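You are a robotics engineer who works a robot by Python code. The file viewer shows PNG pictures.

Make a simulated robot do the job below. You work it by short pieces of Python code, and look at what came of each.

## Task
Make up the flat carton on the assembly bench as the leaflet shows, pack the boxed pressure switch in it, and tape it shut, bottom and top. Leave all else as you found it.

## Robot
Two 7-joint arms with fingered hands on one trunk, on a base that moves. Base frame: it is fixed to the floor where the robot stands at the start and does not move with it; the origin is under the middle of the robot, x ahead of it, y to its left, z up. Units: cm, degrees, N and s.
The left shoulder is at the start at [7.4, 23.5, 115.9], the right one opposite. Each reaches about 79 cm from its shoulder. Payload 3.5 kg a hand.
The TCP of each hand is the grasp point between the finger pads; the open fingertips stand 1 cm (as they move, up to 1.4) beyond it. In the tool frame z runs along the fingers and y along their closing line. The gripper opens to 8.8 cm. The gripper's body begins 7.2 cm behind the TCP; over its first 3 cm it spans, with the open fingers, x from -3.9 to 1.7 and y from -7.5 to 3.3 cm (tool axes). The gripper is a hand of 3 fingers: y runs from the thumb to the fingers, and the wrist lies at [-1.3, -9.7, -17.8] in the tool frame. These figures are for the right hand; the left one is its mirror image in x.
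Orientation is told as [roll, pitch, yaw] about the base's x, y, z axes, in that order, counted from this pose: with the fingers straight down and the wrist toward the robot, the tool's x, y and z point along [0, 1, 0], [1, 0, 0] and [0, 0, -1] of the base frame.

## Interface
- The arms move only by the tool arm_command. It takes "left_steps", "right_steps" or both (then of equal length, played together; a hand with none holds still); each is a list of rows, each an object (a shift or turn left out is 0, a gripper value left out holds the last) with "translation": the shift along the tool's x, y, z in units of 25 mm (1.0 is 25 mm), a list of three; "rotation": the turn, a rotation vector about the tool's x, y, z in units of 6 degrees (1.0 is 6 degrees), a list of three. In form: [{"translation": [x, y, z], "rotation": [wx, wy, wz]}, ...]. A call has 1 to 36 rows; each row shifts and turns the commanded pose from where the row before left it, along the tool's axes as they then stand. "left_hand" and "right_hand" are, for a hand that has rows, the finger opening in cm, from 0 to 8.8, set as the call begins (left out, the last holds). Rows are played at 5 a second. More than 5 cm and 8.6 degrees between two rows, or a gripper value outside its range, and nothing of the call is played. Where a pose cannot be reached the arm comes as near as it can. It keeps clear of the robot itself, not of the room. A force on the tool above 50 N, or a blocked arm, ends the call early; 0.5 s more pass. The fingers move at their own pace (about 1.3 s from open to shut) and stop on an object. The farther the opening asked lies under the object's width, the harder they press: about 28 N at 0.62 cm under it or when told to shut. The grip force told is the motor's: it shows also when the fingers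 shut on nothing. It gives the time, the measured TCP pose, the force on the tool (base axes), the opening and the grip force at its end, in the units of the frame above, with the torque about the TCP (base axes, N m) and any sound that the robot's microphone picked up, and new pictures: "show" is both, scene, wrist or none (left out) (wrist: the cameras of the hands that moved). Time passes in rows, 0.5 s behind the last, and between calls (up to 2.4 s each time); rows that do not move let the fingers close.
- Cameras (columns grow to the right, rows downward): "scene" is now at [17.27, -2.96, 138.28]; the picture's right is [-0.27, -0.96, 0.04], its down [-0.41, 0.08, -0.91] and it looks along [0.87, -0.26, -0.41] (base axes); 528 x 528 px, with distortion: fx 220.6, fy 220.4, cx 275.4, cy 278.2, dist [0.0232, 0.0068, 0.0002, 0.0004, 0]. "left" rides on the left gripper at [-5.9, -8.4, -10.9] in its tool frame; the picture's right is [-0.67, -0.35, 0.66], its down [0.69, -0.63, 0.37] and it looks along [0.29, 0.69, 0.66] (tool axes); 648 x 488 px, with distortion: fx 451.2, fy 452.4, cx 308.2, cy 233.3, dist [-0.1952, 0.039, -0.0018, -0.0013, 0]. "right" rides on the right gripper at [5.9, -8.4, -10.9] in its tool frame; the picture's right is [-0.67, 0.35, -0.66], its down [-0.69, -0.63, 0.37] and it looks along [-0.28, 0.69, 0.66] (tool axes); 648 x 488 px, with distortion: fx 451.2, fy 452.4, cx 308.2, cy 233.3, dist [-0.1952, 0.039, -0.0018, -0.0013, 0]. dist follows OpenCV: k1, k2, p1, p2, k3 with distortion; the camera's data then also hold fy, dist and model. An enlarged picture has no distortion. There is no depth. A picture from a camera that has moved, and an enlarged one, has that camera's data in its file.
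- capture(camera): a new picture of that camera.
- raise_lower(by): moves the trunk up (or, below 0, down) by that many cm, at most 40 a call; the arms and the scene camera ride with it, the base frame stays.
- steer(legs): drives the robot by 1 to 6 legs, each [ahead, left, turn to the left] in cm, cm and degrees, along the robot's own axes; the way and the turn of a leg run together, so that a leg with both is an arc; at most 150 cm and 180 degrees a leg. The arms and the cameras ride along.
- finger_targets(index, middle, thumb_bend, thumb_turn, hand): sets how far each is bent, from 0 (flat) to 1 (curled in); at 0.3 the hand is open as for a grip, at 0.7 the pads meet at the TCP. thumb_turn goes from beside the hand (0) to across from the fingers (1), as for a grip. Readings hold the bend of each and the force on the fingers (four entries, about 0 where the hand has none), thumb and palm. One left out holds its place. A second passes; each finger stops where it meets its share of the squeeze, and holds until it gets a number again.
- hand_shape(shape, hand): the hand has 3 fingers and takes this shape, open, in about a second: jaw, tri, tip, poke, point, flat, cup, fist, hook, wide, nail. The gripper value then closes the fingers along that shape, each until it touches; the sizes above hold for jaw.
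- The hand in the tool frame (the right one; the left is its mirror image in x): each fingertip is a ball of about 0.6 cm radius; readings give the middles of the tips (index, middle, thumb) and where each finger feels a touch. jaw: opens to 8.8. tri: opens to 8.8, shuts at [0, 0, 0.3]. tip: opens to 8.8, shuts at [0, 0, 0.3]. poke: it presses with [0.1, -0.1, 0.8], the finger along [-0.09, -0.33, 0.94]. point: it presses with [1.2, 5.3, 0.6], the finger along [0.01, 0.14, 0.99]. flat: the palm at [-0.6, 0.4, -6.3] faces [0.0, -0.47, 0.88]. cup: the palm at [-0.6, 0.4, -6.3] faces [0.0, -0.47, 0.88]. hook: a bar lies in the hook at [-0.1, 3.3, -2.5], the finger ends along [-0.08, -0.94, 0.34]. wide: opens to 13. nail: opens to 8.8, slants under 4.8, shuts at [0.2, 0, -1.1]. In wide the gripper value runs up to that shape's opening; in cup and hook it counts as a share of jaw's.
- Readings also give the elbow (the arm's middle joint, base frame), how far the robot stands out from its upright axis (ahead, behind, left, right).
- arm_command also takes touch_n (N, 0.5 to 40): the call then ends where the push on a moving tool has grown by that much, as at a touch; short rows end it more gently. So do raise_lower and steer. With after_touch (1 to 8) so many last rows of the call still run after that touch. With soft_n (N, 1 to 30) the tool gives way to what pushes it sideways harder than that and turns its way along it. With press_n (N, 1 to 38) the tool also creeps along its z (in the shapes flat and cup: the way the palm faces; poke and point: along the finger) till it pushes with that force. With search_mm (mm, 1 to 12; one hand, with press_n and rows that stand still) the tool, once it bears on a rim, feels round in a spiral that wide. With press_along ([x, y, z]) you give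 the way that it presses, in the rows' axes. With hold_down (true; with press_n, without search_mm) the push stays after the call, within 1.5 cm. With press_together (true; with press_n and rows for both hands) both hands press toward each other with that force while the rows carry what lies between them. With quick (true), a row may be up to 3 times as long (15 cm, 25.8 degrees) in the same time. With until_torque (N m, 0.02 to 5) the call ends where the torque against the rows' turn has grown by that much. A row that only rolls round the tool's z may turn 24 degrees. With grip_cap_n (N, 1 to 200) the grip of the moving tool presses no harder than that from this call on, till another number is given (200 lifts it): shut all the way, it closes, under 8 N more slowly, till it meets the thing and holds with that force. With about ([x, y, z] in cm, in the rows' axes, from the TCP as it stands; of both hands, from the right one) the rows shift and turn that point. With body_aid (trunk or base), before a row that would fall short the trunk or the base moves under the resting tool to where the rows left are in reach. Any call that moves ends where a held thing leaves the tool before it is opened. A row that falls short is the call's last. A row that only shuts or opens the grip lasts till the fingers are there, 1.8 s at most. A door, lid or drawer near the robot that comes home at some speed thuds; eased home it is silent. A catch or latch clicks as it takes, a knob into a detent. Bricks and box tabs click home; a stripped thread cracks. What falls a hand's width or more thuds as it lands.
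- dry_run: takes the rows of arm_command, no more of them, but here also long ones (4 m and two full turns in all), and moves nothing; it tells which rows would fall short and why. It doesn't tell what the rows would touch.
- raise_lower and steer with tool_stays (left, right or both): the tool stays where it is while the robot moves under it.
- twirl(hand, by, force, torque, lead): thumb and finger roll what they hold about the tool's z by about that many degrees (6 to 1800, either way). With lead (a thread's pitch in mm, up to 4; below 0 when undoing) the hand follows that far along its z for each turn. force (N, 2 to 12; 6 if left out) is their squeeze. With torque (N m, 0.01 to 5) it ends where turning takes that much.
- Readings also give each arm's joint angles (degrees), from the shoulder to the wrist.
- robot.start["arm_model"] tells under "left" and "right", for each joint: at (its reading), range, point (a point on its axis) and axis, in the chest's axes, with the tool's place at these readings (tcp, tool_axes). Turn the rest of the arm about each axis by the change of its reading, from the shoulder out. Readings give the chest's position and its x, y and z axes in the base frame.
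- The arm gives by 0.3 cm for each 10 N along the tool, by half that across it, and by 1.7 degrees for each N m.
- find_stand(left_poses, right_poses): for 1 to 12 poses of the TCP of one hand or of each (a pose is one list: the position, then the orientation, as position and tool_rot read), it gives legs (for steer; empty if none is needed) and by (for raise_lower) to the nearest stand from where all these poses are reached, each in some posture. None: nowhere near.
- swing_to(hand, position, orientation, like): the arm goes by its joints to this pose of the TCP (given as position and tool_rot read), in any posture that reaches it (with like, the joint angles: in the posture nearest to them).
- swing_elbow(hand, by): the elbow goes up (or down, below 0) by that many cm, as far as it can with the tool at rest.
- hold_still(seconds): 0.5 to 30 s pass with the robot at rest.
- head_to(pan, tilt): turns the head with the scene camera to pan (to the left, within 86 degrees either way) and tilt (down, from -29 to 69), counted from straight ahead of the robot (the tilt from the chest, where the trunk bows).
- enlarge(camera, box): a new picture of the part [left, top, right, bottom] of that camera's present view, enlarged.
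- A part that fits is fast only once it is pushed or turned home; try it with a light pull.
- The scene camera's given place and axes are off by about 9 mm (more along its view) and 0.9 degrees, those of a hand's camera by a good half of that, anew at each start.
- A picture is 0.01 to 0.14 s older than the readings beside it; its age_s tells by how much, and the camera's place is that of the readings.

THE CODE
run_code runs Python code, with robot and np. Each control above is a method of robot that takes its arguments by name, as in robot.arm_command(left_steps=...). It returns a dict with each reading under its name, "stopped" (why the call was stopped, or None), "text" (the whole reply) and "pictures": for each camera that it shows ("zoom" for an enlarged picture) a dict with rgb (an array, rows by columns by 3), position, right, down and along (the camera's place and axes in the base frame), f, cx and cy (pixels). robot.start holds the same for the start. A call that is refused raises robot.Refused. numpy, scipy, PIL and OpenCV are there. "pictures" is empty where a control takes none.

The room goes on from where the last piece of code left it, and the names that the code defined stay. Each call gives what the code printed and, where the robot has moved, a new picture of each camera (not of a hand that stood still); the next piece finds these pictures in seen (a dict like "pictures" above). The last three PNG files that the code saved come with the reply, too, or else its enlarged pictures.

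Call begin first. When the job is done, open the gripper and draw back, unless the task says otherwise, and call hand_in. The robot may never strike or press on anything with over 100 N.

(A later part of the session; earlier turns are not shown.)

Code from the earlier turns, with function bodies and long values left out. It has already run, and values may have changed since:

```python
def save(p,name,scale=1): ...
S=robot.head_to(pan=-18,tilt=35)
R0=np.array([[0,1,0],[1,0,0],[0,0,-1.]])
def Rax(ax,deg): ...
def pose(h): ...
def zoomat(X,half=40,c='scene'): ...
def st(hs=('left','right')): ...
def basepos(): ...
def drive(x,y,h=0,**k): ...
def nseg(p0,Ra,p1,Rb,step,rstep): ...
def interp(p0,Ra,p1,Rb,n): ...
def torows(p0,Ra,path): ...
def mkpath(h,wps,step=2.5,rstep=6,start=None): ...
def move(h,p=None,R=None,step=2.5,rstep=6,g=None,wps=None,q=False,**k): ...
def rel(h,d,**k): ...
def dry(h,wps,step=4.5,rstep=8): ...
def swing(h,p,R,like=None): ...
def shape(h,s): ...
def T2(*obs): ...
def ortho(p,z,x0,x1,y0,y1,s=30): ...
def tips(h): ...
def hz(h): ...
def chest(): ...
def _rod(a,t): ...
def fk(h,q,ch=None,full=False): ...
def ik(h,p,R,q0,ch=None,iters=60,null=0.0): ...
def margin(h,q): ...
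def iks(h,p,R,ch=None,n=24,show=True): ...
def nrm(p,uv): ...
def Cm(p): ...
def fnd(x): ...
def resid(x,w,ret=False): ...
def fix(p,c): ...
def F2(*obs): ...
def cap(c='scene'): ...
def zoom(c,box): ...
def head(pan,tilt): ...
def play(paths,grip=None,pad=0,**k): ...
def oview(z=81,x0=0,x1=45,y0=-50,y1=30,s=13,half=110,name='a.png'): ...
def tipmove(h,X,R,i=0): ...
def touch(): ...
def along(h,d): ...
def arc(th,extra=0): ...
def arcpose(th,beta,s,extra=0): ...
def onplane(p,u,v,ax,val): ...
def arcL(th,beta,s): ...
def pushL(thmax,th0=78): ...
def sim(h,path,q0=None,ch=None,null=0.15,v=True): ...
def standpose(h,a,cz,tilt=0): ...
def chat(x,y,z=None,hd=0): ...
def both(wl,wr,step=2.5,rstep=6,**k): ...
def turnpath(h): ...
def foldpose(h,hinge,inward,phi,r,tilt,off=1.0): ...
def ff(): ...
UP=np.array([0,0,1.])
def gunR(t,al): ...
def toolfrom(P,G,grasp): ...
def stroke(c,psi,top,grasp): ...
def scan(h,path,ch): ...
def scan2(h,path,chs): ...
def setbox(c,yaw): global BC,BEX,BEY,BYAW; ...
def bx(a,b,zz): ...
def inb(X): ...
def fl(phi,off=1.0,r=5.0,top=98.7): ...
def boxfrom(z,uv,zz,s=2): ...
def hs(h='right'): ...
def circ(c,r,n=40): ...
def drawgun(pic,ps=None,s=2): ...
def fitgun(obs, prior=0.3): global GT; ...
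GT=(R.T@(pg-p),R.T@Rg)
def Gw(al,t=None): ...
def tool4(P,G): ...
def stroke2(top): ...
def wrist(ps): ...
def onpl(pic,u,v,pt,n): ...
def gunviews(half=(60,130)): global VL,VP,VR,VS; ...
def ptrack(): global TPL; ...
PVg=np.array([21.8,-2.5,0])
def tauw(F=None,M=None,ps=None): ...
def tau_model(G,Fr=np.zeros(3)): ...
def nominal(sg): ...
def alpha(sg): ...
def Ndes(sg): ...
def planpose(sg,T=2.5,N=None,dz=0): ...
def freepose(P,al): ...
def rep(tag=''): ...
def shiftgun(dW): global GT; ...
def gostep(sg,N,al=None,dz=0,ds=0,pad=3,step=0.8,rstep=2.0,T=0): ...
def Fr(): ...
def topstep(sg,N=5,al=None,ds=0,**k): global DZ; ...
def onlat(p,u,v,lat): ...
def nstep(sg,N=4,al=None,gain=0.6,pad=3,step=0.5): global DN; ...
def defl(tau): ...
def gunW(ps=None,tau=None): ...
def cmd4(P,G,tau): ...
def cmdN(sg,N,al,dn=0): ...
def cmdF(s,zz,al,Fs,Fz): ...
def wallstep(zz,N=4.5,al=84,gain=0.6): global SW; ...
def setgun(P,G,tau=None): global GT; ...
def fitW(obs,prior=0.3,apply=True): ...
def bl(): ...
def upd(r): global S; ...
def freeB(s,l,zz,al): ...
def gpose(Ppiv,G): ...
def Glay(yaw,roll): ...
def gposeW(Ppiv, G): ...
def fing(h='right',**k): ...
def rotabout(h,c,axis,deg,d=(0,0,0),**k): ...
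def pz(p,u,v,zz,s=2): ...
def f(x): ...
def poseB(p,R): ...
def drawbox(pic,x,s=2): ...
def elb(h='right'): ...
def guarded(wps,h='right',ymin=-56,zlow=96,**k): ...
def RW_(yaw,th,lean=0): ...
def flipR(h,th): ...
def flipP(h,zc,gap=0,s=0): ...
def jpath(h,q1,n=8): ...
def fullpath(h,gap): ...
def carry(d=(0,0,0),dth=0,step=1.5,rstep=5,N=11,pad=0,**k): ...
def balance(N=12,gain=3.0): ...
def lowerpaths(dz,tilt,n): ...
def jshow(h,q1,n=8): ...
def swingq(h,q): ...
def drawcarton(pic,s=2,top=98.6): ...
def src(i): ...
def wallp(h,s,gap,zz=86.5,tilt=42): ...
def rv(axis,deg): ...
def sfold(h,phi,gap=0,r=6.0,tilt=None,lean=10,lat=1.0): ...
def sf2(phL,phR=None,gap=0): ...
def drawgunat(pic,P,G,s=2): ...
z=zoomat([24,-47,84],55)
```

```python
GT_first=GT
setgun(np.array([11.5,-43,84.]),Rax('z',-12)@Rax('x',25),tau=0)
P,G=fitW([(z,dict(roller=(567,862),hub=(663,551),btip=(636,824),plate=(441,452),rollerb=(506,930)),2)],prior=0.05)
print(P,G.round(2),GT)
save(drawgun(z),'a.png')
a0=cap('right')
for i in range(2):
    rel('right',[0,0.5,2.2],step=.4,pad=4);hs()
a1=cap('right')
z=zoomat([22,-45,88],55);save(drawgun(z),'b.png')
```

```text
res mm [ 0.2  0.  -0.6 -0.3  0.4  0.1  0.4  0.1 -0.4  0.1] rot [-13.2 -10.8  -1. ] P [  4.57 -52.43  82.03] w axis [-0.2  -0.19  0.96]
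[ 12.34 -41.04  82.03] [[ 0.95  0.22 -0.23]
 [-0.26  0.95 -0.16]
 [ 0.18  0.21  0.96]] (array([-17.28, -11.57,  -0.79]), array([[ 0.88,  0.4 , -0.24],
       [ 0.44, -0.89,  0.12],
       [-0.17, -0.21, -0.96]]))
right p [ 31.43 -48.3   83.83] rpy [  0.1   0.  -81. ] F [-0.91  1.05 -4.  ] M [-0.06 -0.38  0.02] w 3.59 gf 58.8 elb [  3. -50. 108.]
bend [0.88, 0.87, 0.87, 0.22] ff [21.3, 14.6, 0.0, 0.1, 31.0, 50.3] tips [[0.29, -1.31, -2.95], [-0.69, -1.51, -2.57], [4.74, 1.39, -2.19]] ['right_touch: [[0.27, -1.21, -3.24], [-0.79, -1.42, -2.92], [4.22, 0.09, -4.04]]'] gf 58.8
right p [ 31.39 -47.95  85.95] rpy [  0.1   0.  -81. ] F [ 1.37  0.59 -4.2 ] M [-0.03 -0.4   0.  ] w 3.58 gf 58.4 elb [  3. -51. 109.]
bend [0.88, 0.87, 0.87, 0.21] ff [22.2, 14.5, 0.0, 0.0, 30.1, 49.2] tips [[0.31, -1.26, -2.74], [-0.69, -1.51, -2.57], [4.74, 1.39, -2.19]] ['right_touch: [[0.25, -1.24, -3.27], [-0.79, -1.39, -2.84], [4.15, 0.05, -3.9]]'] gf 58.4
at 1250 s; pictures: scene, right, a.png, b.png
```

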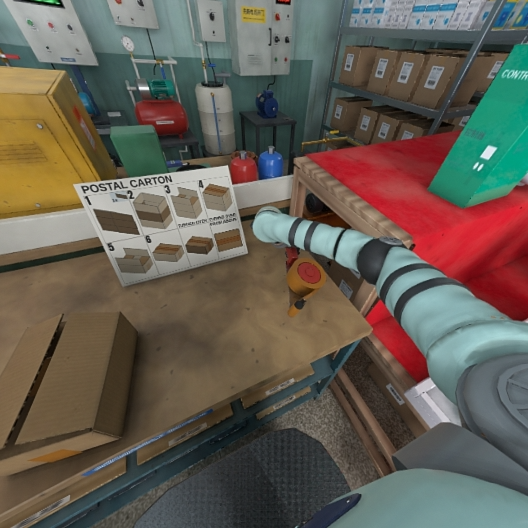

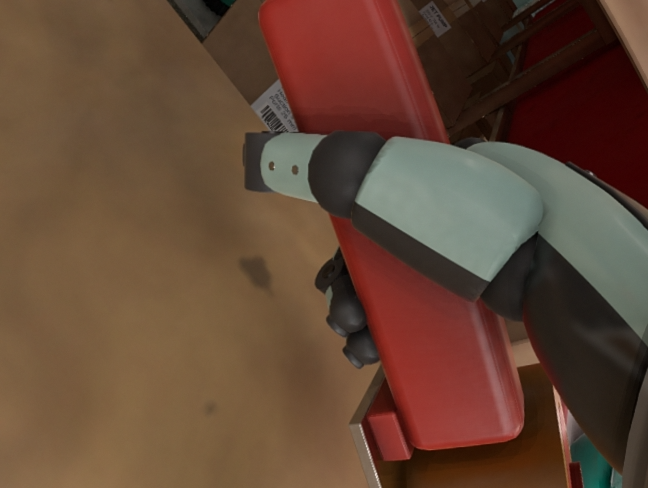

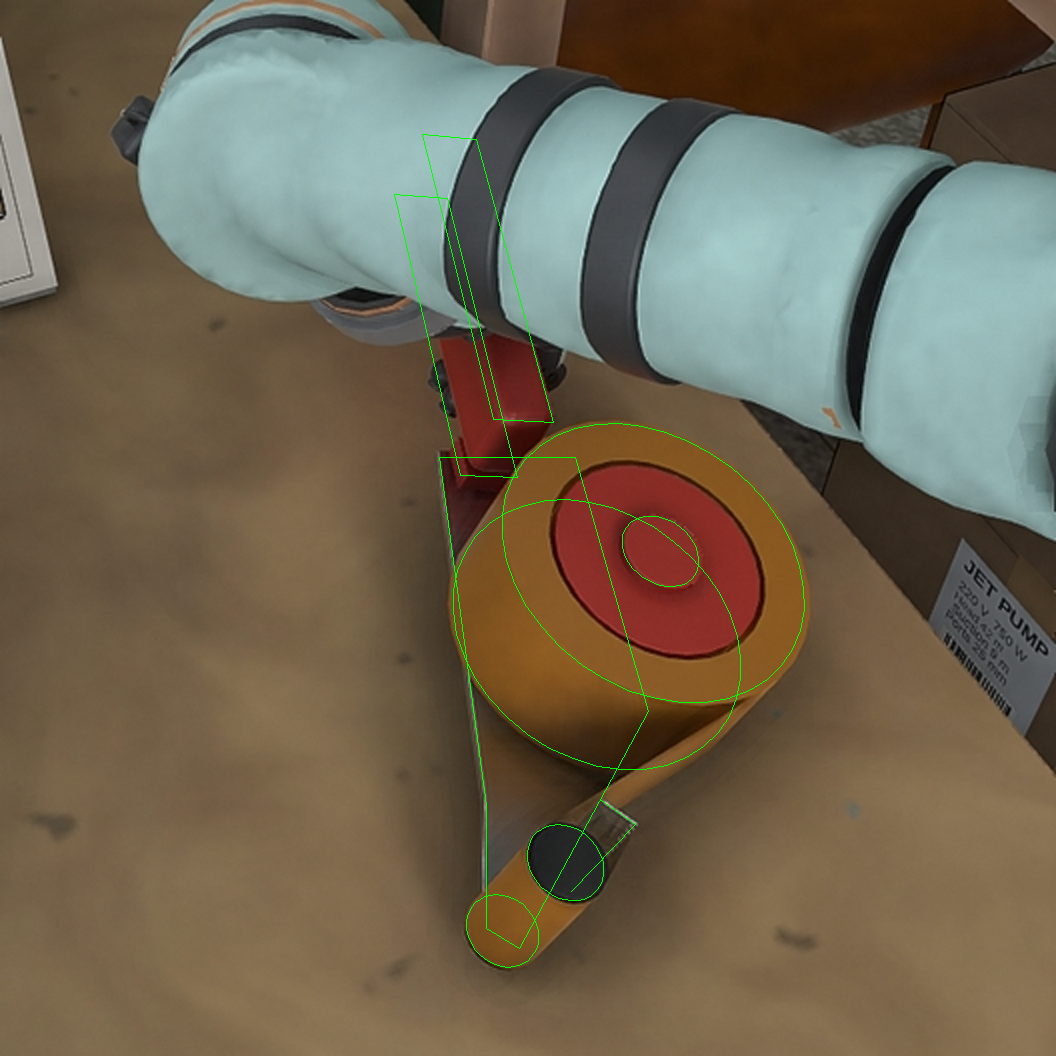

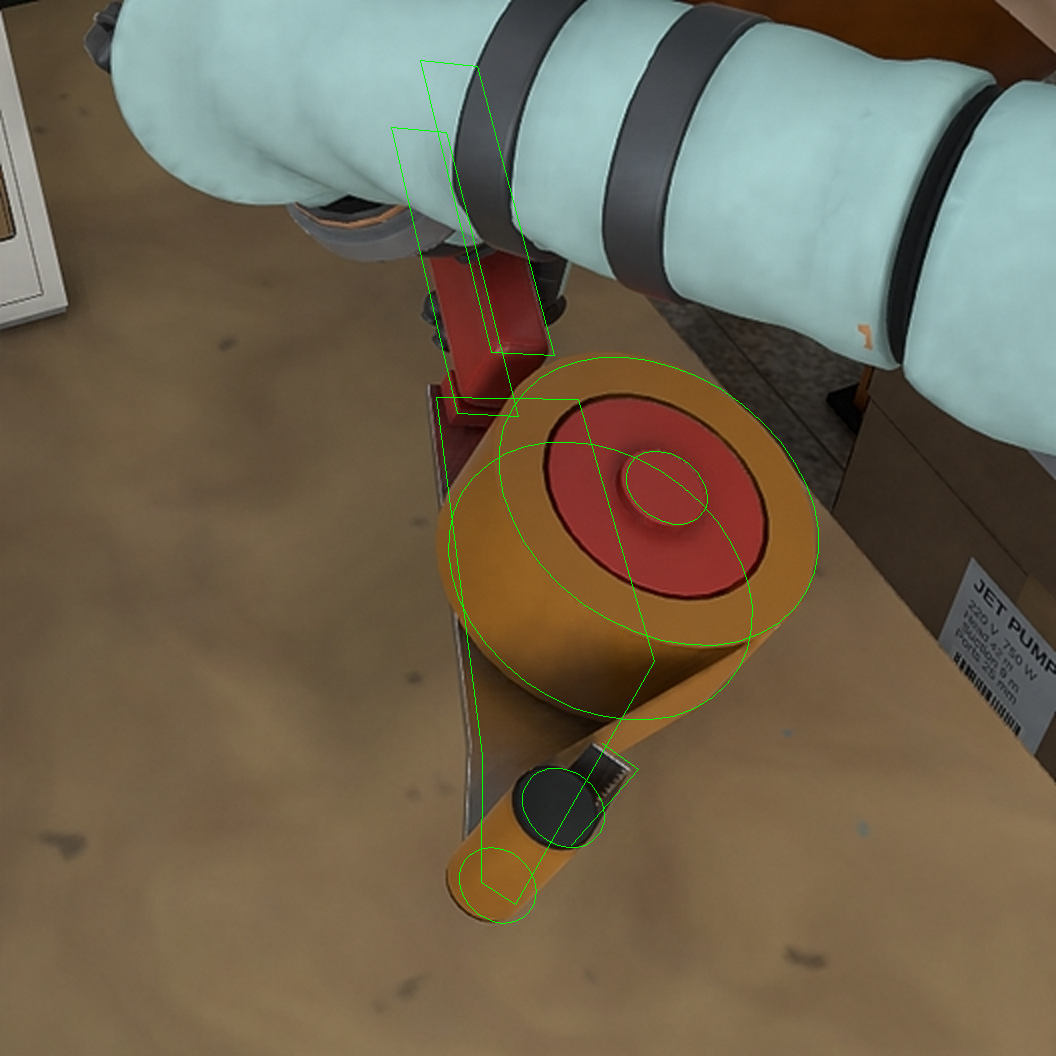

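```python
P,G=fitW([(z,dict(roller=(556,807),hub=(663,486),btip=(630,768),plate=(430,385),rollerb=(486,880)),2)],prior=0.1)
print('pivot tool',GT[0]+GT[1]@PVg)
p,R=pose('right')
w=[(p+[-1,2,6],Rax('z',15)@R),(np.array([24,-33,100]),Rax('z',55)@R),(np.array([24,-28,106]),Rax('z',100)@R)]
hang=tool4([26,-25,90],Gw(0));w.append(hang)
pa=mkpath('right',w,3,8)
o=sim('right',pa);print([x[0].round(0).tolist() for x in o[::5]]);print([x[2][3].round(0).tolist() for x in o[::4]])
print(np.array([gunW(k,0)[0] for k in pa[::2]]).round(0).tolist())
rows=torows(*pose('right'),mkpath('right',w,5,12));print(len(rows));print(robot.dry_run(right_steps=rows)['text'])
TOP=90.62;LAT=0
def wristof(ps): return ps[0]+ps[1]@[-1.3,-9.7,-17.8]
KEY=[(16,TOP+6,-15),(15.5,TOP-4.9,-15),(13.4,TOP-0.4,-10),(12,TOP+1.2,24),(6,TOP+1.2,24),(0,TOP+1.2,28),(-11.8,TOP+1.2,50),(-12,TOP+1.2,85),(-13.4,TOP-1.8,92),(-13.4,TOP-5.7,92),(-14,TOP-6.3,37)]
path=[tool4(bx(s,0,zz),Gw(al)) for s,zz,al in KEY]
for k,ps in zip(KEY,path): print(k,'tcp',ps[0].round(0),'wrist',wristof(ps).round(0),'cam',(ps[0]+ps[1]@[5.9,-8.4,-10.9]).round(0))
```

```text
res mm [ 0.1 -0.5 -0.6  0.1  0.2  0.2  0.3 -0.2 -0.1  0.4] rot [ 1.7 -0.7 -0.1] P [  4.39 -51.01  86.69] w axis [-0.21 -0.22  0.95]
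pivot tool [ 1.    0.09 -4.25]
right worst err 0.01 min margin 22 end q [ 36.  30. -18. 105.  40. -25.  76.] elbow [ -6. -50.  96.]
[[65.0, 44.0, -59.0, 68.0, 79.0, -120.0, 150.0], [75.0, 57.0, -69.0, 99.0, 87.0, -115.0, 141.0], [84.0, 62.0, -70.0, 113.0, 86.0, -98.0, 113.0], [79.0, 64.0, -59.0, 111.0, 88.0, -75.0, 74.0], [56.0, 60.0, -40.0, 112.0, 63.0, -45.0, 81.0], [36.0, 30.0, -18.0, 105.0, 40.0, -25.0, 76.0]]
[[2.0, -52.0, 109.0], [2.0, -55.0, 115.0], [2.0, -55.0, 120.0], [1.0, -57.0, 121.0], [-1.0, -59.0, 119.0], [-3.0, -59.0, 111.0], [-6.0, -53.0, 99.0]]
[[11.0, -40.0, 89.0], [10.0, -43.0, 93.0], [8.0, -43.0, 95.0], [6.0, -43.0, 98.0], [6.0, -44.0, 101.0], [9.0, -46.0, 103.0], [14.0, -48.0, 105.0], [19.0, -48.0, 107.0], [19.0, -46.0, 102.0], [20.0, -43.0, 98.0], [21.0, -39.0, 95.0], [23.0, -34.0, 92.0], [25.0, -28.0, 90.0]]
17
every row is in reach
right fingertips at the last pose, as now bent (base frame): [[231.1, -56.8, 110.3], [231.4, -56.8, 109.3], [231.6, -55.3, 115.3]]
(16, 96.62, -15) tcp [ 41.  11. 115.] wrist [ 26.  -2. 116.] cam [ 29.   6. 122.]
(15.5, 85.72, -15) tcp [ 40.  12. 104.] wrist [ 26.  -2. 105.] cam [ 28.   6. 111.]
(13.4, 90.22, -10) tcp [ 37.  12. 109.] wrist [ 22.  -2. 109.] cam [ 24.   6. 115.]
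(12, 91.82000000000001, 24) tcp [ 24.  14. 112.] wrist [ 11.  -0. 105.] cam [ 10.   9. 110.]
(6, 91.82000000000001, 24) tcp [ 18.  15. 112.] wrist [  5.   1. 105.] cam [  4.   9. 110.]
(0, 91.82000000000001, 28) tcp [ 10.  16. 111.] wrist [ -2.   2. 104.] cam [ -3.  11. 109.]
(-11.8, 91.82000000000001, 50) tcp [ -8.  19. 108.] wrist [-17.   4.  97.] cam [-20.  13. 100.]
(-12, 91.82000000000001, 85) tcp [-15.  20.  97.] wrist [-16.   4.  85.] cam [-21.  13.  85.]
(-13.4, 88.82000000000001, 92) tcp [-17.  20.  92.] wrist [-17.   4.  80.] cam [-21.  13.  79.]
(-13.4, 84.92, 92) tcp [-17.  20.  88.] wrist [-17.   4.  76.] cam [-21.  13.  76.]
(-14, 84.32000000000001, 37) tcp [ -6.  19. 103.] wrist [-17.   4.  93.] cam [-19.  13.  98.]
at 1250 s; pictures: scene
```

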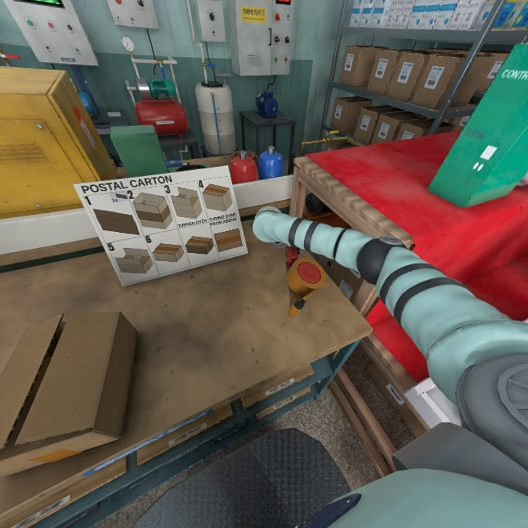

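```python
p,R=pose('right')
move('right',p+[-1,2,7],Rax('z',10)@R,step=1.2,rstep=4,pad=1);hs()
drive(-30,-6,0)
p,R=pose('right');R=Rax('z',-10)@R
w=[(np.array([23,-25,100]),Rax('z',55)@R),(np.array([23,-20,106]),Rax('z',100)@R),tool4([25,-17,91],Gw(0))]
pa=mkpath('right',w,3,8);o=sim('right',pa);print([x[2][3].round(0).tolist() for x in o[::4]])
move('right',wps=w,step=1.5,rstep=4,pad=4);hs();print(S['right_joint angles'])
head(-10,35)
z=zoomat(gunW()[0]+[2,0,9],70);save(drawgun(z),'a.png')
```

```text
right p [ 30.48 -46.03  92.93] rpy [  0.4   0.3 -71.1] F [ 0.22 -0.29 -3.5 ] M [ 0.06 -0.39 -0.01] w 3.59 gf 56.0 elb [  2. -54. 112.]
bend [0.88, 0.87, 0.88, 0.21] ff [23.6, 14.4, 0.0, 0.1, 27.9, 46.9] tips [[0.31, -1.26, -2.74], [-0.69, -1.51, -2.57], [4.64, 1.47, -2.28]] ['right_touch: [[1.06, 1.92, -6.42], [-0.8, -1.41, -2.89], [4.26, 0.1, -3.93]]'] gf 56.0
base [-30.23  -5.63   0.3 ] None
right worst err 0.01 min margin 22 end q [ 36.  31. -18. 105.  42. -25.  76.] elbow [ -7. -42.  97.]
[[1.0, -46.0, 114.0], [0.0, -47.0, 120.0], [-1.0, -48.0, 121.0], [-2.0, -49.0, 120.0], [-4.0, -51.0, 114.0], [-6.0, -47.0, 102.0]]
right p [ 29.47 -13.87 111.08] rpy [ 78.3 -26.4 -17.7] F [ 0.61  0.85 -3.1 ] M [ 0.21 -0.04 -0.01] w 3.64 gf 47.7 elb [ -7. -39.  95.]
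bend [0.88, 0.88, 0.93, 0.19] ff [28.5, 9.8, 0.0, 0.0, 20.1, 36.6] tips [[0.35, -1.25, -2.88], [-0.73, -1.56, -2.78], [4.39, 1.8, -2.46]] ['right_touch: [[1.11, 1.98, -6.39], [-0.81, -1.52, -3.13], [4.35, 0.59, -3.64]]'] gf 47.7
[34.4, 23.3, -10.8, 105.0, 50.6, -32.2, 63.3]
at 1266 s; pictures: scene, right, left, a.png
```

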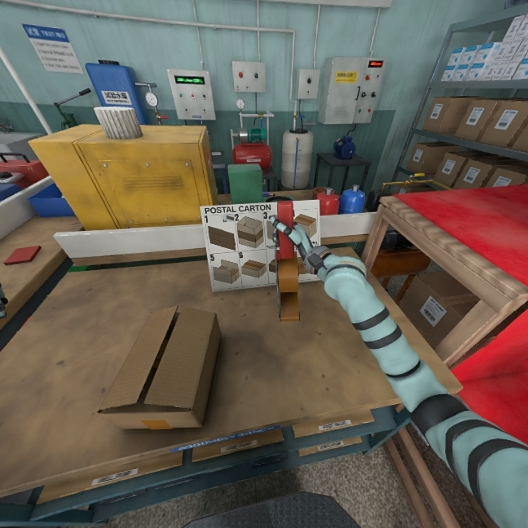

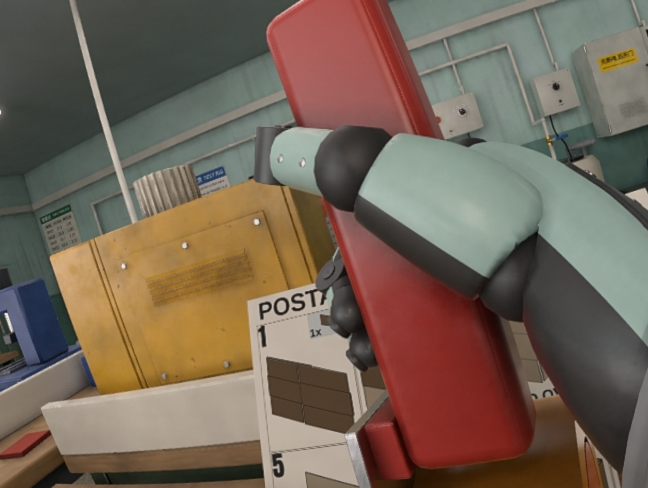

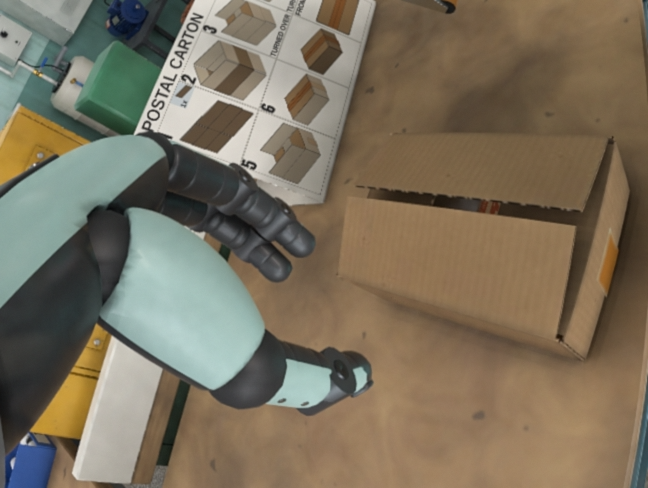

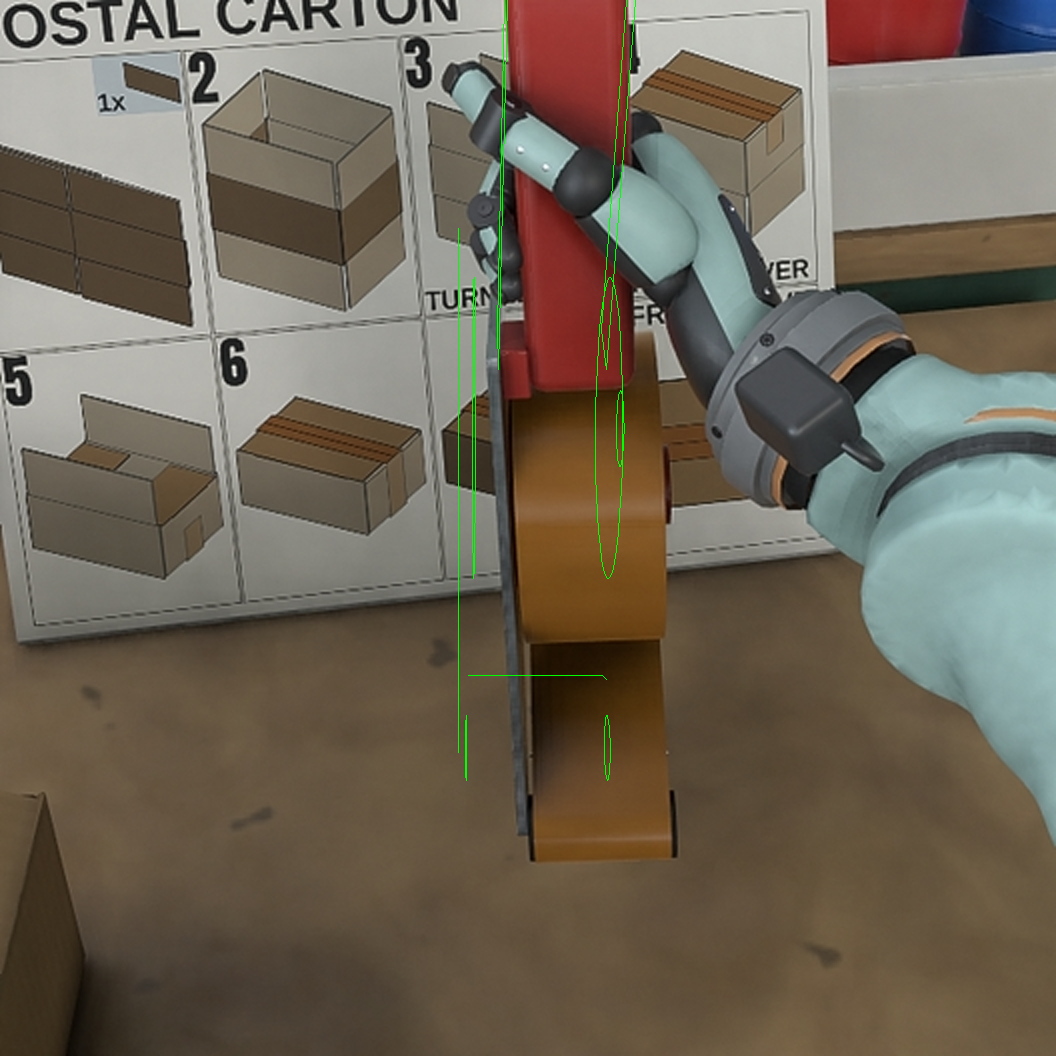

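```python
fing(index=1,middle=1,thumb_bend=1);hs()
ims=[]
for i in range(3):
    ims.append(cap('right')['rgb'][:, 200:600]);upd(robot.hold_still(seconds=4));hs()
ims.append(cap('right')['rgb'][:, 200:600])
save(np.hstack(ims),'a.png');st('right')
```

```text
{'index': 1, 'middle': 1, 'thumb_bend': 1} bend [0.88, 0.88, 0.89, 0.23] ff [34.6, 12.2, 0.0, 0.0, 28.1, 47.5] F [-0.4 -0.8 -4.2] tips [[27.1, -16.0, 111.4], [27.3, -16.1, 110.3], [28.5, -15.4, 116.5]] 
bend [0.88, 0.88, 0.89, 0.23] ff [34.6, 12.2, 0.0, 0.0, 28.1, 47.5] tips [[0.39, -1.25, -2.88], [-0.68, -1.58, -2.71], [4.63, 1.98, -2.74]] ['right_touch: [[1.14, 2.03, -6.37], [-0.78, -1.46, -2.96], [4.48, 0.69, -3.85]]'] gf 61.2
bend [0.88, 0.88, 0.85, 0.23] ff [33.5, 11.9, 0.0, 0.0, 28.5, 46.2] tips [[0.36, -1.28, -2.8], [-0.68, -1.58, -2.71], [4.65, 2.04, -2.78]] ['right_touch: [[1.12, 2.05, -6.39], [-0.78, -1.53, -2.95], [4.46, 0.75, -3.84]]'] gf 59.6
bend [0.88, 0.88, 0.85, 0.23] ff [34.2, 11.7, 0.0, 0.0, 29.4, 46.4] tips [[0.44, -1.22, -2.93], [-0.68, -1.58, -2.71], [4.65, 2.04, -2.78]] ['right_touch: [[1.07, 2.03, -6.38], [-0.82, -1.48, -3.06], [4.54, 0.8, -3.85]]'] gf 60.6
bend [0.88, 0.88, 0.84, 0.23] ff [34.9, 11.8, 0.1, 0.1, 30.4, 47.0] tips [[0.44, -1.22, -2.93], [-0.68, -1.58, -2.71], [4.82, 1.9, -2.79]] ['right_touch: [[1.12, 2.0, -6.44], [-0.8, -1.48, -3.02], [4.65, 0.85, -3.88]]'] gf 61.8
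right p [ 29.46 -13.86 111.08] rpy [ 78.3 -26.4 -17.7] F [ 0.54  0.03 -5.1 ] M [ 0.19 -0.07 -0.01] w 3.96 gf 61.8 elb [ -7. -39.  95.]
at 1279 s; pictures: scene, a.png
```

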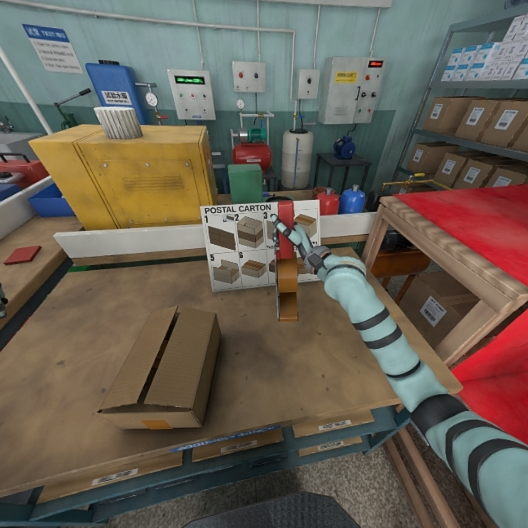

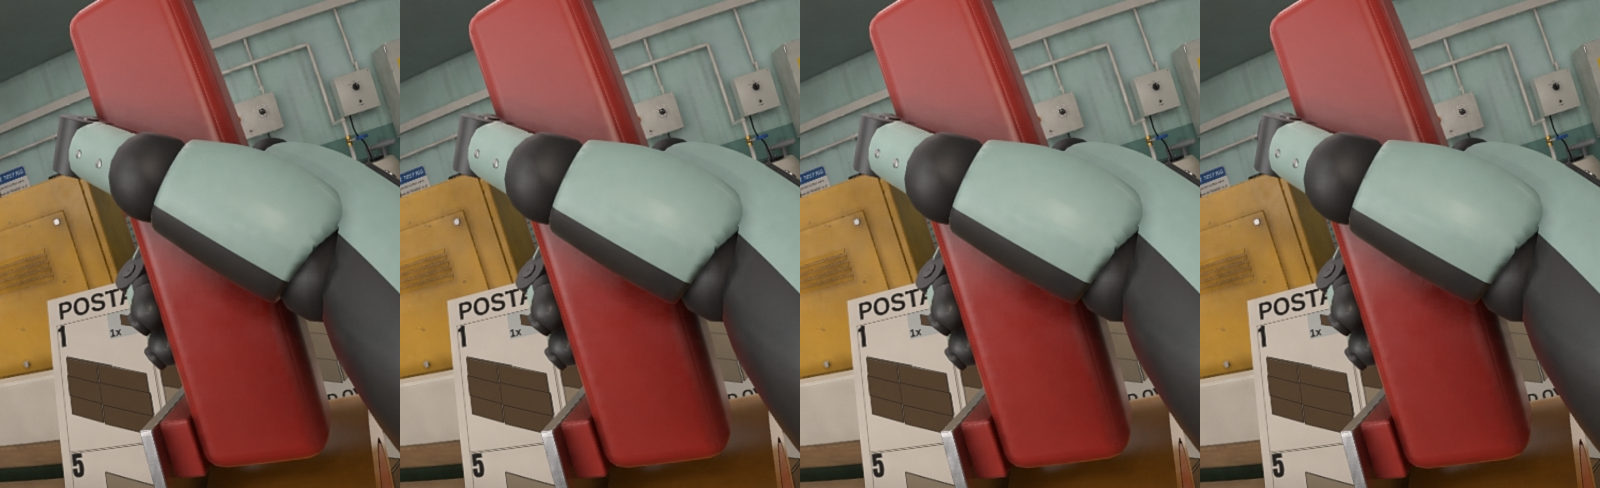

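```python
rel('right',[-4,-3,11],step=1.5,q=True)
drive(-33,18,0);hs()
head(-8,38)
both([([18,27,109],Rax('z',12)@Rax('x',-25)@Rax('z',-90)@R0)],[tool4([21,2,102],Gw(0))],step=2,rstep=5,pad=2);hs()
VP=pose('right');c=gunW()[0]+UP*7
VS=zoomat(c,60);VL=zoomat(c,170,'left');VR=cap('right')
save(drawgun(VS),'a.png');save(drawgun(VL),'b.png');print(chest()[0])
```

```text
base [-32.62  17.36  -0.3 ] stopped in leg 1: the robot was blocked (no touch is felt but through what it carries); the commanded pose is now the measured one
bend [0.88, 0.88, 0.85, 0.23] ff [33.3, 11.5, 0.0, 0.0, 29.2, 44.8] tips [[0.44, -1.33, -2.84], [-0.74, -1.59, -2.82], [4.7, 1.95, -2.88]] ['right_touch: [[1.04, 1.98, -6.39], [-0.8, -1.49, -3.07], [4.59, 0.77, -3.75]]'] gf 59.3
left p [ 17.68  27.06 109.01] rpy [  0.1 -24.9 -78. ] F [-0.92  0.1   0.3 ] M [ 0.01 -0.03  0.01] w 4.31 gf 0.1 elb [ -5.  61. 110.]
right p [ 25.32   5.11 122.31] rpy [ 78.5 -26.4 -17.7] F [-0.07 -0.82 -4.  ] M [ 0.2  -0.05  0.02] w 3.96 gf 59.3 elb [ -7. -19.  99.]
bend [0.88, 0.88, 0.85, 0.23] ff [33.4, 11.3, 0.0, 0.0, 29.1, 44.2] tips [[0.44, -1.33, -2.84], [-0.74, -1.59, -2.82], [4.73, 2.09, -2.8]] ['right_touch: [[1.09, 1.99, -6.44], [-0.8, -1.48, -3.11], [4.59, 0.89, -3.84]]'] gf 59.3
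[-32.05  17.39 118.17]
at 1289 s; pictures: scene, right, left, a.png, b.png
```

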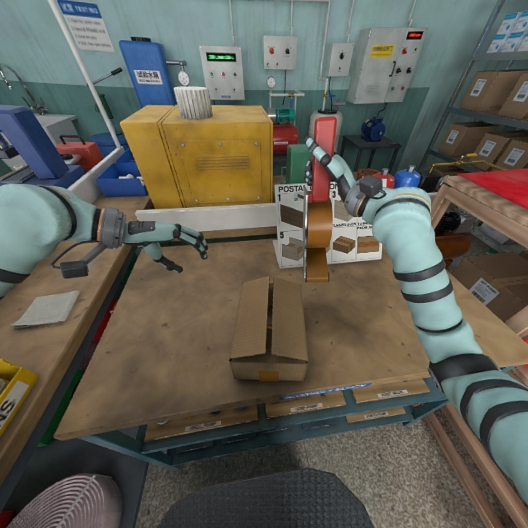

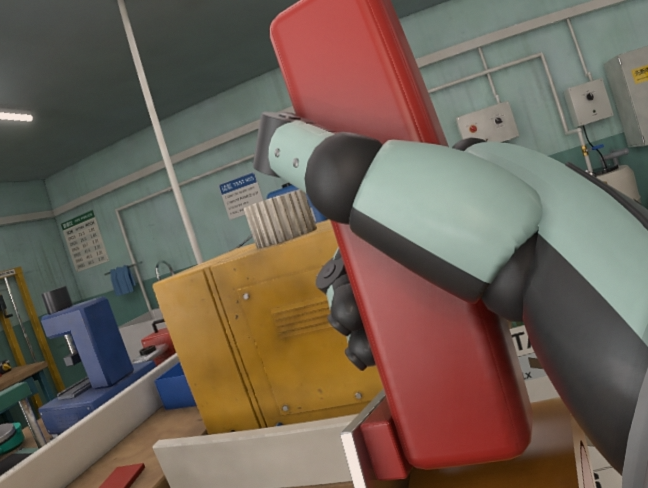

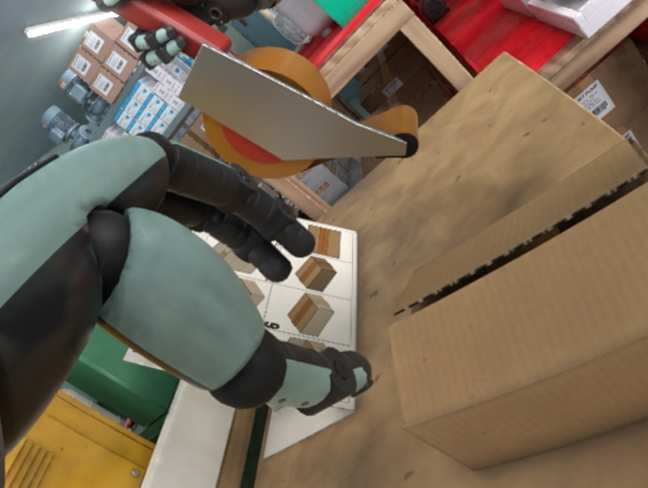

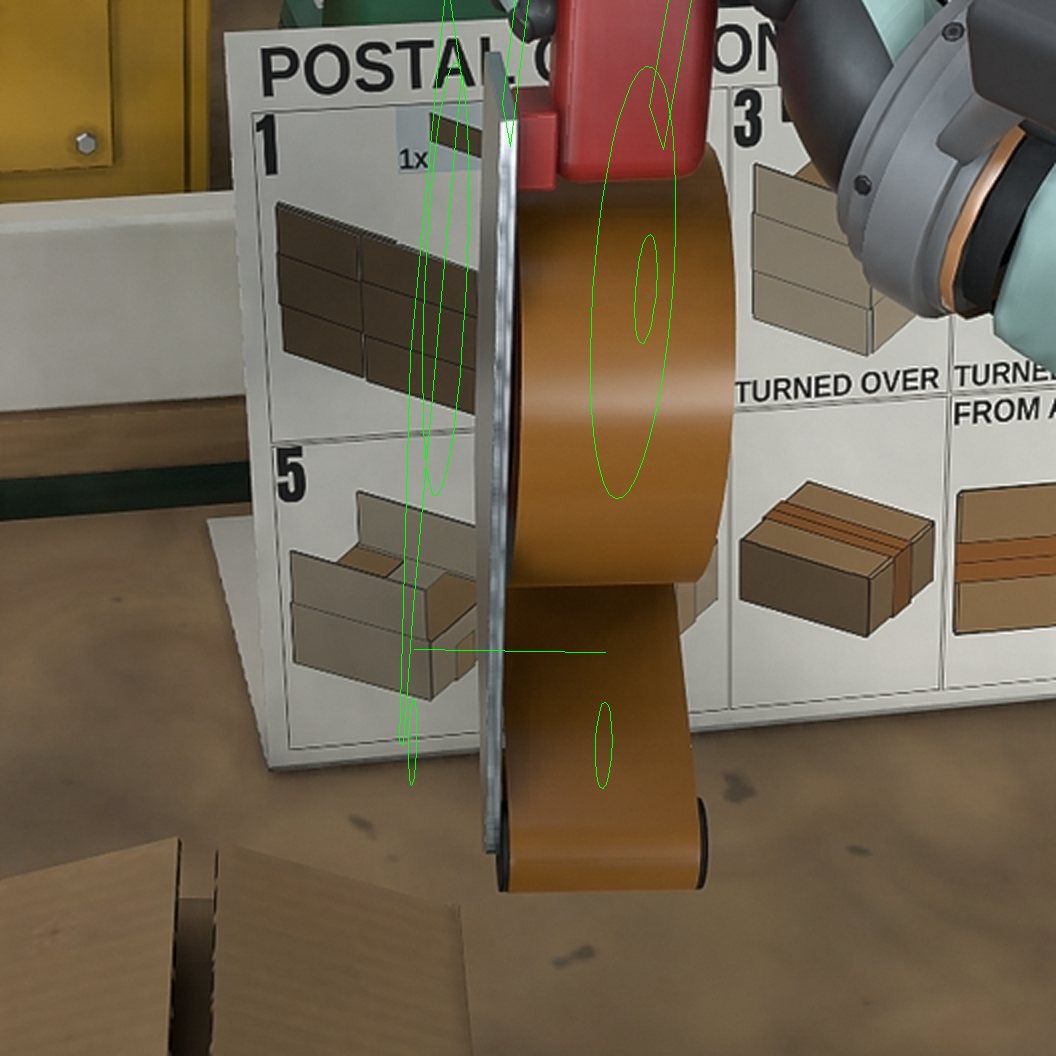

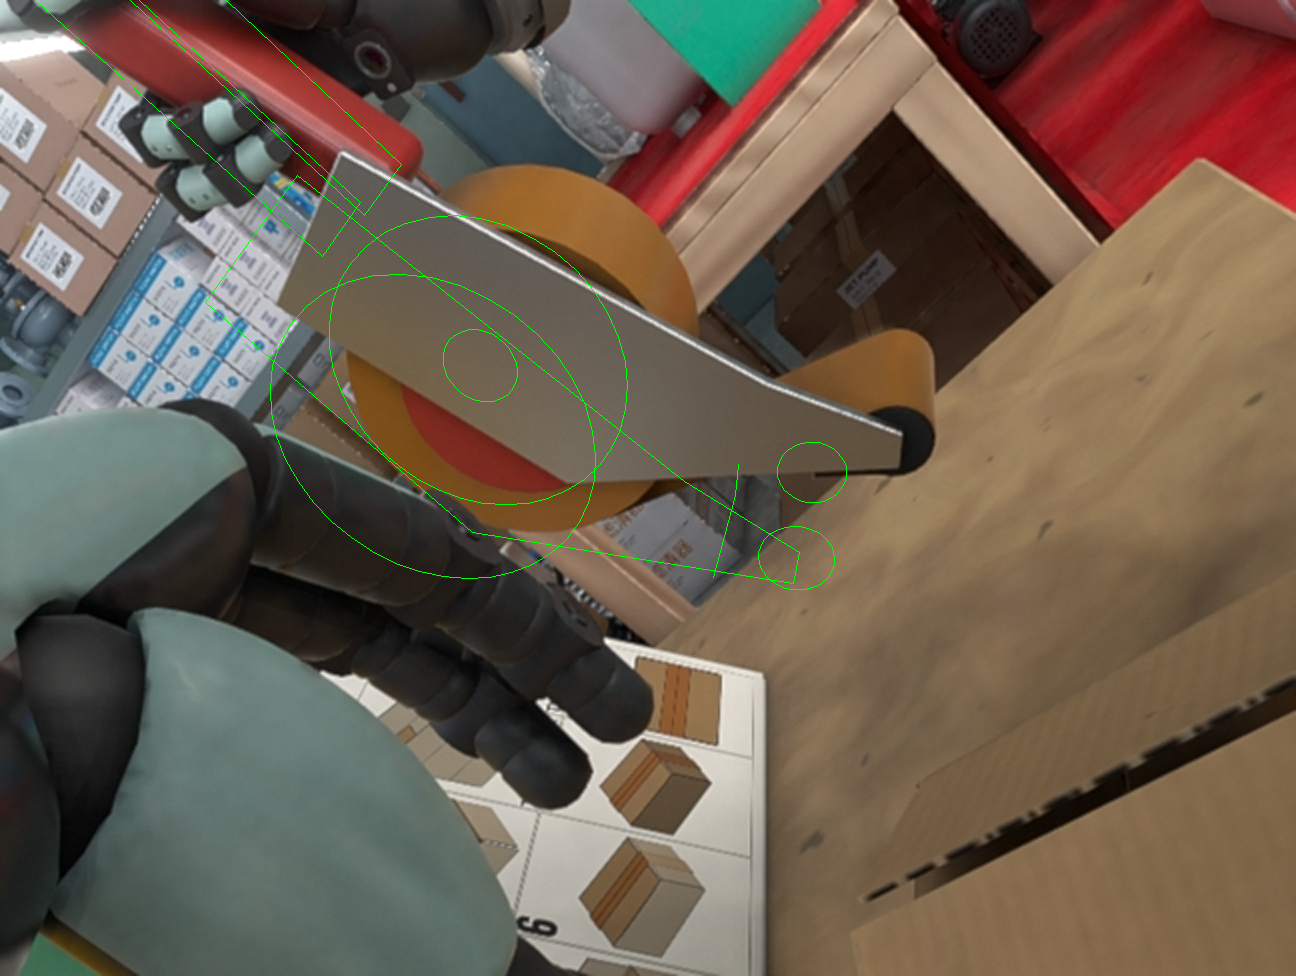

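```python
P,G=fitW([(VS,dict(roller=(703,843),rollerb=(503,846),plate=(517,122),plateo=(501,121),pB=(485,54)),2),(VL,dict(plateo=(341,154),pB=(278,304),pC=(568,484),p0=(900,470),p1=(903,435)),2)],prior=0.03)
print('pivot tool',GT[0]+GT[1]@PVg,GT, 'tau',tauw(),tau_model(G))
save(drawgun(VS),'a.png');save(drawgun(VL),'b.png');save(drawgun(VR,s=1.5),'c.png')
path=[tool4(bx(s,0,zz),Gw(al)) for s,zz,al in KEY]
for k,ps in zip(KEY,path): print(k,'tcp',ps[0].round(0),'wrist',wristof(ps).round(0),'cam',(ps[0]+ps[1]@[5.9,-8.4,-10.9]).round(0))
q=np.array(S['right_joint angles'],float)
for b0,b1,cz in [((-32.6,17.4),(-46,21),116),((-32.6,17.4),(-48,21),112),((-32.6,17.4),(-50,21),116)]:
    q=np.array(S['right_joint angles'],float);prev=pose('right');print(b0,b1,cz)
    for i,ps in enumerate(path):
        ch=chat(*(b0 if i<5 else b1),cz)
        for p_,R_ in interp(*prev,*ps,nseg(*prev,*ps,3,8)): q,e,pp=ik('right',p_,R_,q,ch,20,.15)
        prev=ps;print('   ',KEY[i],round(e,1),round(margin('right',q)),q.round(0),pp[3].round(0))
```

```text
res mm [ 0.7 -0.1 -0.5  0.6  0.  -0.6  0.4 -0.2 -0.5 -0.7  0.5  0.4 -0.6 -0.1  0.9 -0.5  0.2  0.3  0.1  0.6] rot [ -0.6   4.  -10.6] P [  2.66 -10.76 102.35] w axis [-0.   -1.    0.07]
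pivot tool [ 0.37 -0.31 -4.81] (array([-15.8 , -15.12,  -4.01]), array([[ 0.81,  0.56, -0.2 ],
       [ 0.59, -0.79,  0.17],
       [-0.07, -0.25, -0.97]])) tau -0.04615675221735485 -0.04219049713757663
(16, 96.62, -15) tcp [ 42.  12. 116.] wrist [ 27.  -2. 114.] cam [ 29.   6. 120.]
(15.5, 85.72, -15) tcp [ 41.  12. 105.] wrist [ 26.  -2. 103.] cam [ 28.   6. 109.]
(13.4, 90.22, -10) tcp [ 37.  13. 111.] wrist [ 23.  -1. 107.] cam [ 24.   7. 113.]
(12, 91.82000000000001, 24) tcp [ 23.  15. 113.] wrist [ 13.   0. 103.] cam [ 11.   9. 108.]
(6, 91.82000000000001, 24) tcp [ 18.  16. 113.] wrist [  7.   1. 103.] cam [  5.  10. 108.]
(0, 91.82000000000001, 28) tcp [ 10.  17. 113.] wrist [  0.   2. 102.] cam [ -2.  11. 107.]
(-11.8, 91.82000000000001, 50) tcp [ -9.  20. 109.] wrist [-14.   5.  96.] cam [-18.  13.  99.]
(-12, 91.82000000000001, 85) tcp [-16.  21.  98.] wrist [-14.   5.  86.] cam [-19.  13.  85.]
(-13.4, 88.82000000000001, 92) tcp [-18.  21.  92.] wrist [-15.   5.  81.] cam [-19.  13.  80.]
(-13.4, 84.92, 92) tcp [-18.  21.  88.] wrist [-15.   5.  77.] cam [-19.  13.  76.]
(-14, 84.32000000000001, 37) tcp [ -7.  19. 104.] wrist [-15.   5.  93.] cam [-18.  13.  97.]
(-32.6, 17.4) (-46, 21) 116
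    (16, 96.62, -15) 0.0 49 [ 68.  26. -26.  60.  81. -16.  44.] [  1. -12. 106.]
    (15.5, 85.72, -15) 0.0 33 [ 57.  10.  -1.  53.  98. -26.   1.] [-2. -6. 99.]
    (13.4, 90.22, -10) 0.0 42 [ 54.  19. -16.  72.  76. -16.  32.] [ -3. -11.  99.]
    (12, 91.82000000000001, 24) 0.0 45 [ 42.  32. -33.  99.  50.  18.  25.] [ -8. -18.  96.]
    (6, 91.82000000000001, 24) 0.0 32 [ 31.  25. -26. 112.  51.   6.  21.] [-12. -16.  92.]
    (0, 91.82000000000001, 28) 0.0 47 [ 43.  36. -36.  97.  44.  27.  28.] [-21. -17.  98.]
    (-11.8, 91.82000000000001, 50) 0.0 23 [ 22.  36. -41. 121.  20.  38.  10.] [-31. -18.  92.]
    (-12, 91.82000000000001, 85) 0.0 41 [ 21.  35. -51. 103. -23.  77. -12.] [-32. -18.  91.]
    (-13.4, 88.82000000000001, 92) 0.0 50 [ 21.  32. -55.  94. -33.  89. -24.] [-32. -16.  90.]
    (-13.4, 84.92, 92) 0.0 53 [ 22.  30. -58.  84. -37.  97. -31.] [-31. -15.  90.]
    (-14, 84.32000000000001, 37) 0.0 28 [ 16.  33. -41. 116.  22.  36.  16.] [-34. -17.  90.]
(-32.6, 17.4) (-48, 21) 112
    (16, 96.62, -15) 0.0 48 [ 71.  25. -20.  60.  74. -23.  51.] [  2. -11. 104.]
    (15.5, 85.72, -15) 0.0 41 [ 60.  18. -14.  58.  93. -19.  18.] [ -1. -10.  98.]
    (13.4, 90.22, -10) 0.0 46 [ 57.  23. -19.  75.  62. -17.  52.] [ -1. -13.  97.]
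    (12, 91.82000000000001, 24) 0.0 42 [ 42.  27. -24. 102.  40.   6.  39.] [ -7. -16.  92.]
    (6, 91.82000000000001, 24) 0.0 29 [ 33.  20. -20. 115.  39.  -5.  38.] [-11. -14.  88.]
    (0, 91.82000000000001, 28) 0.0 50 [ 47.  34. -31.  94.  40.  20.  37.] [-21. -15.  95.]
    (-11.8, 91.82000000000001, 50) 0.0 22 [ 25.  34. -36. 122.  22.  29.  16.] [-31. -17.  88.]
    (-12, 91.82000000000001, 85) 0.0 37 [ 24.  36. -48. 107. -19.  71.  -6.] [-32. -18.  88.]
    (-13.4, 88.82000000000001, 92) 0.0 45 [ 23.  34. -52.  99. -29.  82. -17.] [-32. -17.  87.]
    (-13.4, 84.92, 92) 0.0 54 [ 23.  31. -54.  90. -33.  90. -23.] [-32. -16.  87.]
    (-14, 84.32000000000001, 37) 0.0 25 [ 20.  31. -36. 119.  26.  27.  19.] [-33. -16.  86.]
(-32.6, 17.4) (-50, 21) 116
    (16, 96.62, -15) 0.0 49 [ 68.  26. -26.  60.  81. -16.  44.] [  1. -12. 106.]
    (15.5, 85.72, -15) 0.0 33 [ 57.  10.  -1.  53.  98. -26.   1.] [-2. -6. 99.]
    (13.4, 90.22, -10) 0.0 42 [ 54.  19. -16.  72.  76. -16.  32.] [ -3. -11.  99.]
    (12, 91.82000000000001, 24) 0.0 45 [ 42.  32. -33.  99.  50.  18.  25.] [ -8. -18.  96.]
    (6, 91.82000000000001, 24) 0.0 32 [ 31.  25. -26. 112.  51.   6.  21.] [-12. -16.  92.]
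    (0, 91.82000000000001, 28) 0.0 58 [ 50.  36. -41.  86.  41.  33.  33.] [-22. -15. 100.]
    (-11.8, 91.82000000000001, 50) 0.0 31 [ 27.  36. -41. 113.  20.  41.  13.] [-32. -18.  93.]
    (-12, 91.82000000000001, 85) 0.0 48 [ 26.  33. -49.  96. -23.  80. -11.] [-33. -16.  91.]
    (-13.4, 88.82000000000001, 92) 0.0 53 [ 25.  30. -53.  86. -33.  93. -23.] [-33. -15.  91.]
    (-13.4, 84.92, 92) 0.0 50 [ 26.  27. -56.  76. -37. 101. -30.] [-33. -13.  90.]
    (-14, 84.32000000000001, 37) 0.0 35 [ 22.  32. -40. 109.  21.  37.  19.] [-35. -16.  91.]
at 1289 s; pictures: a.png, b.png, c.png
```

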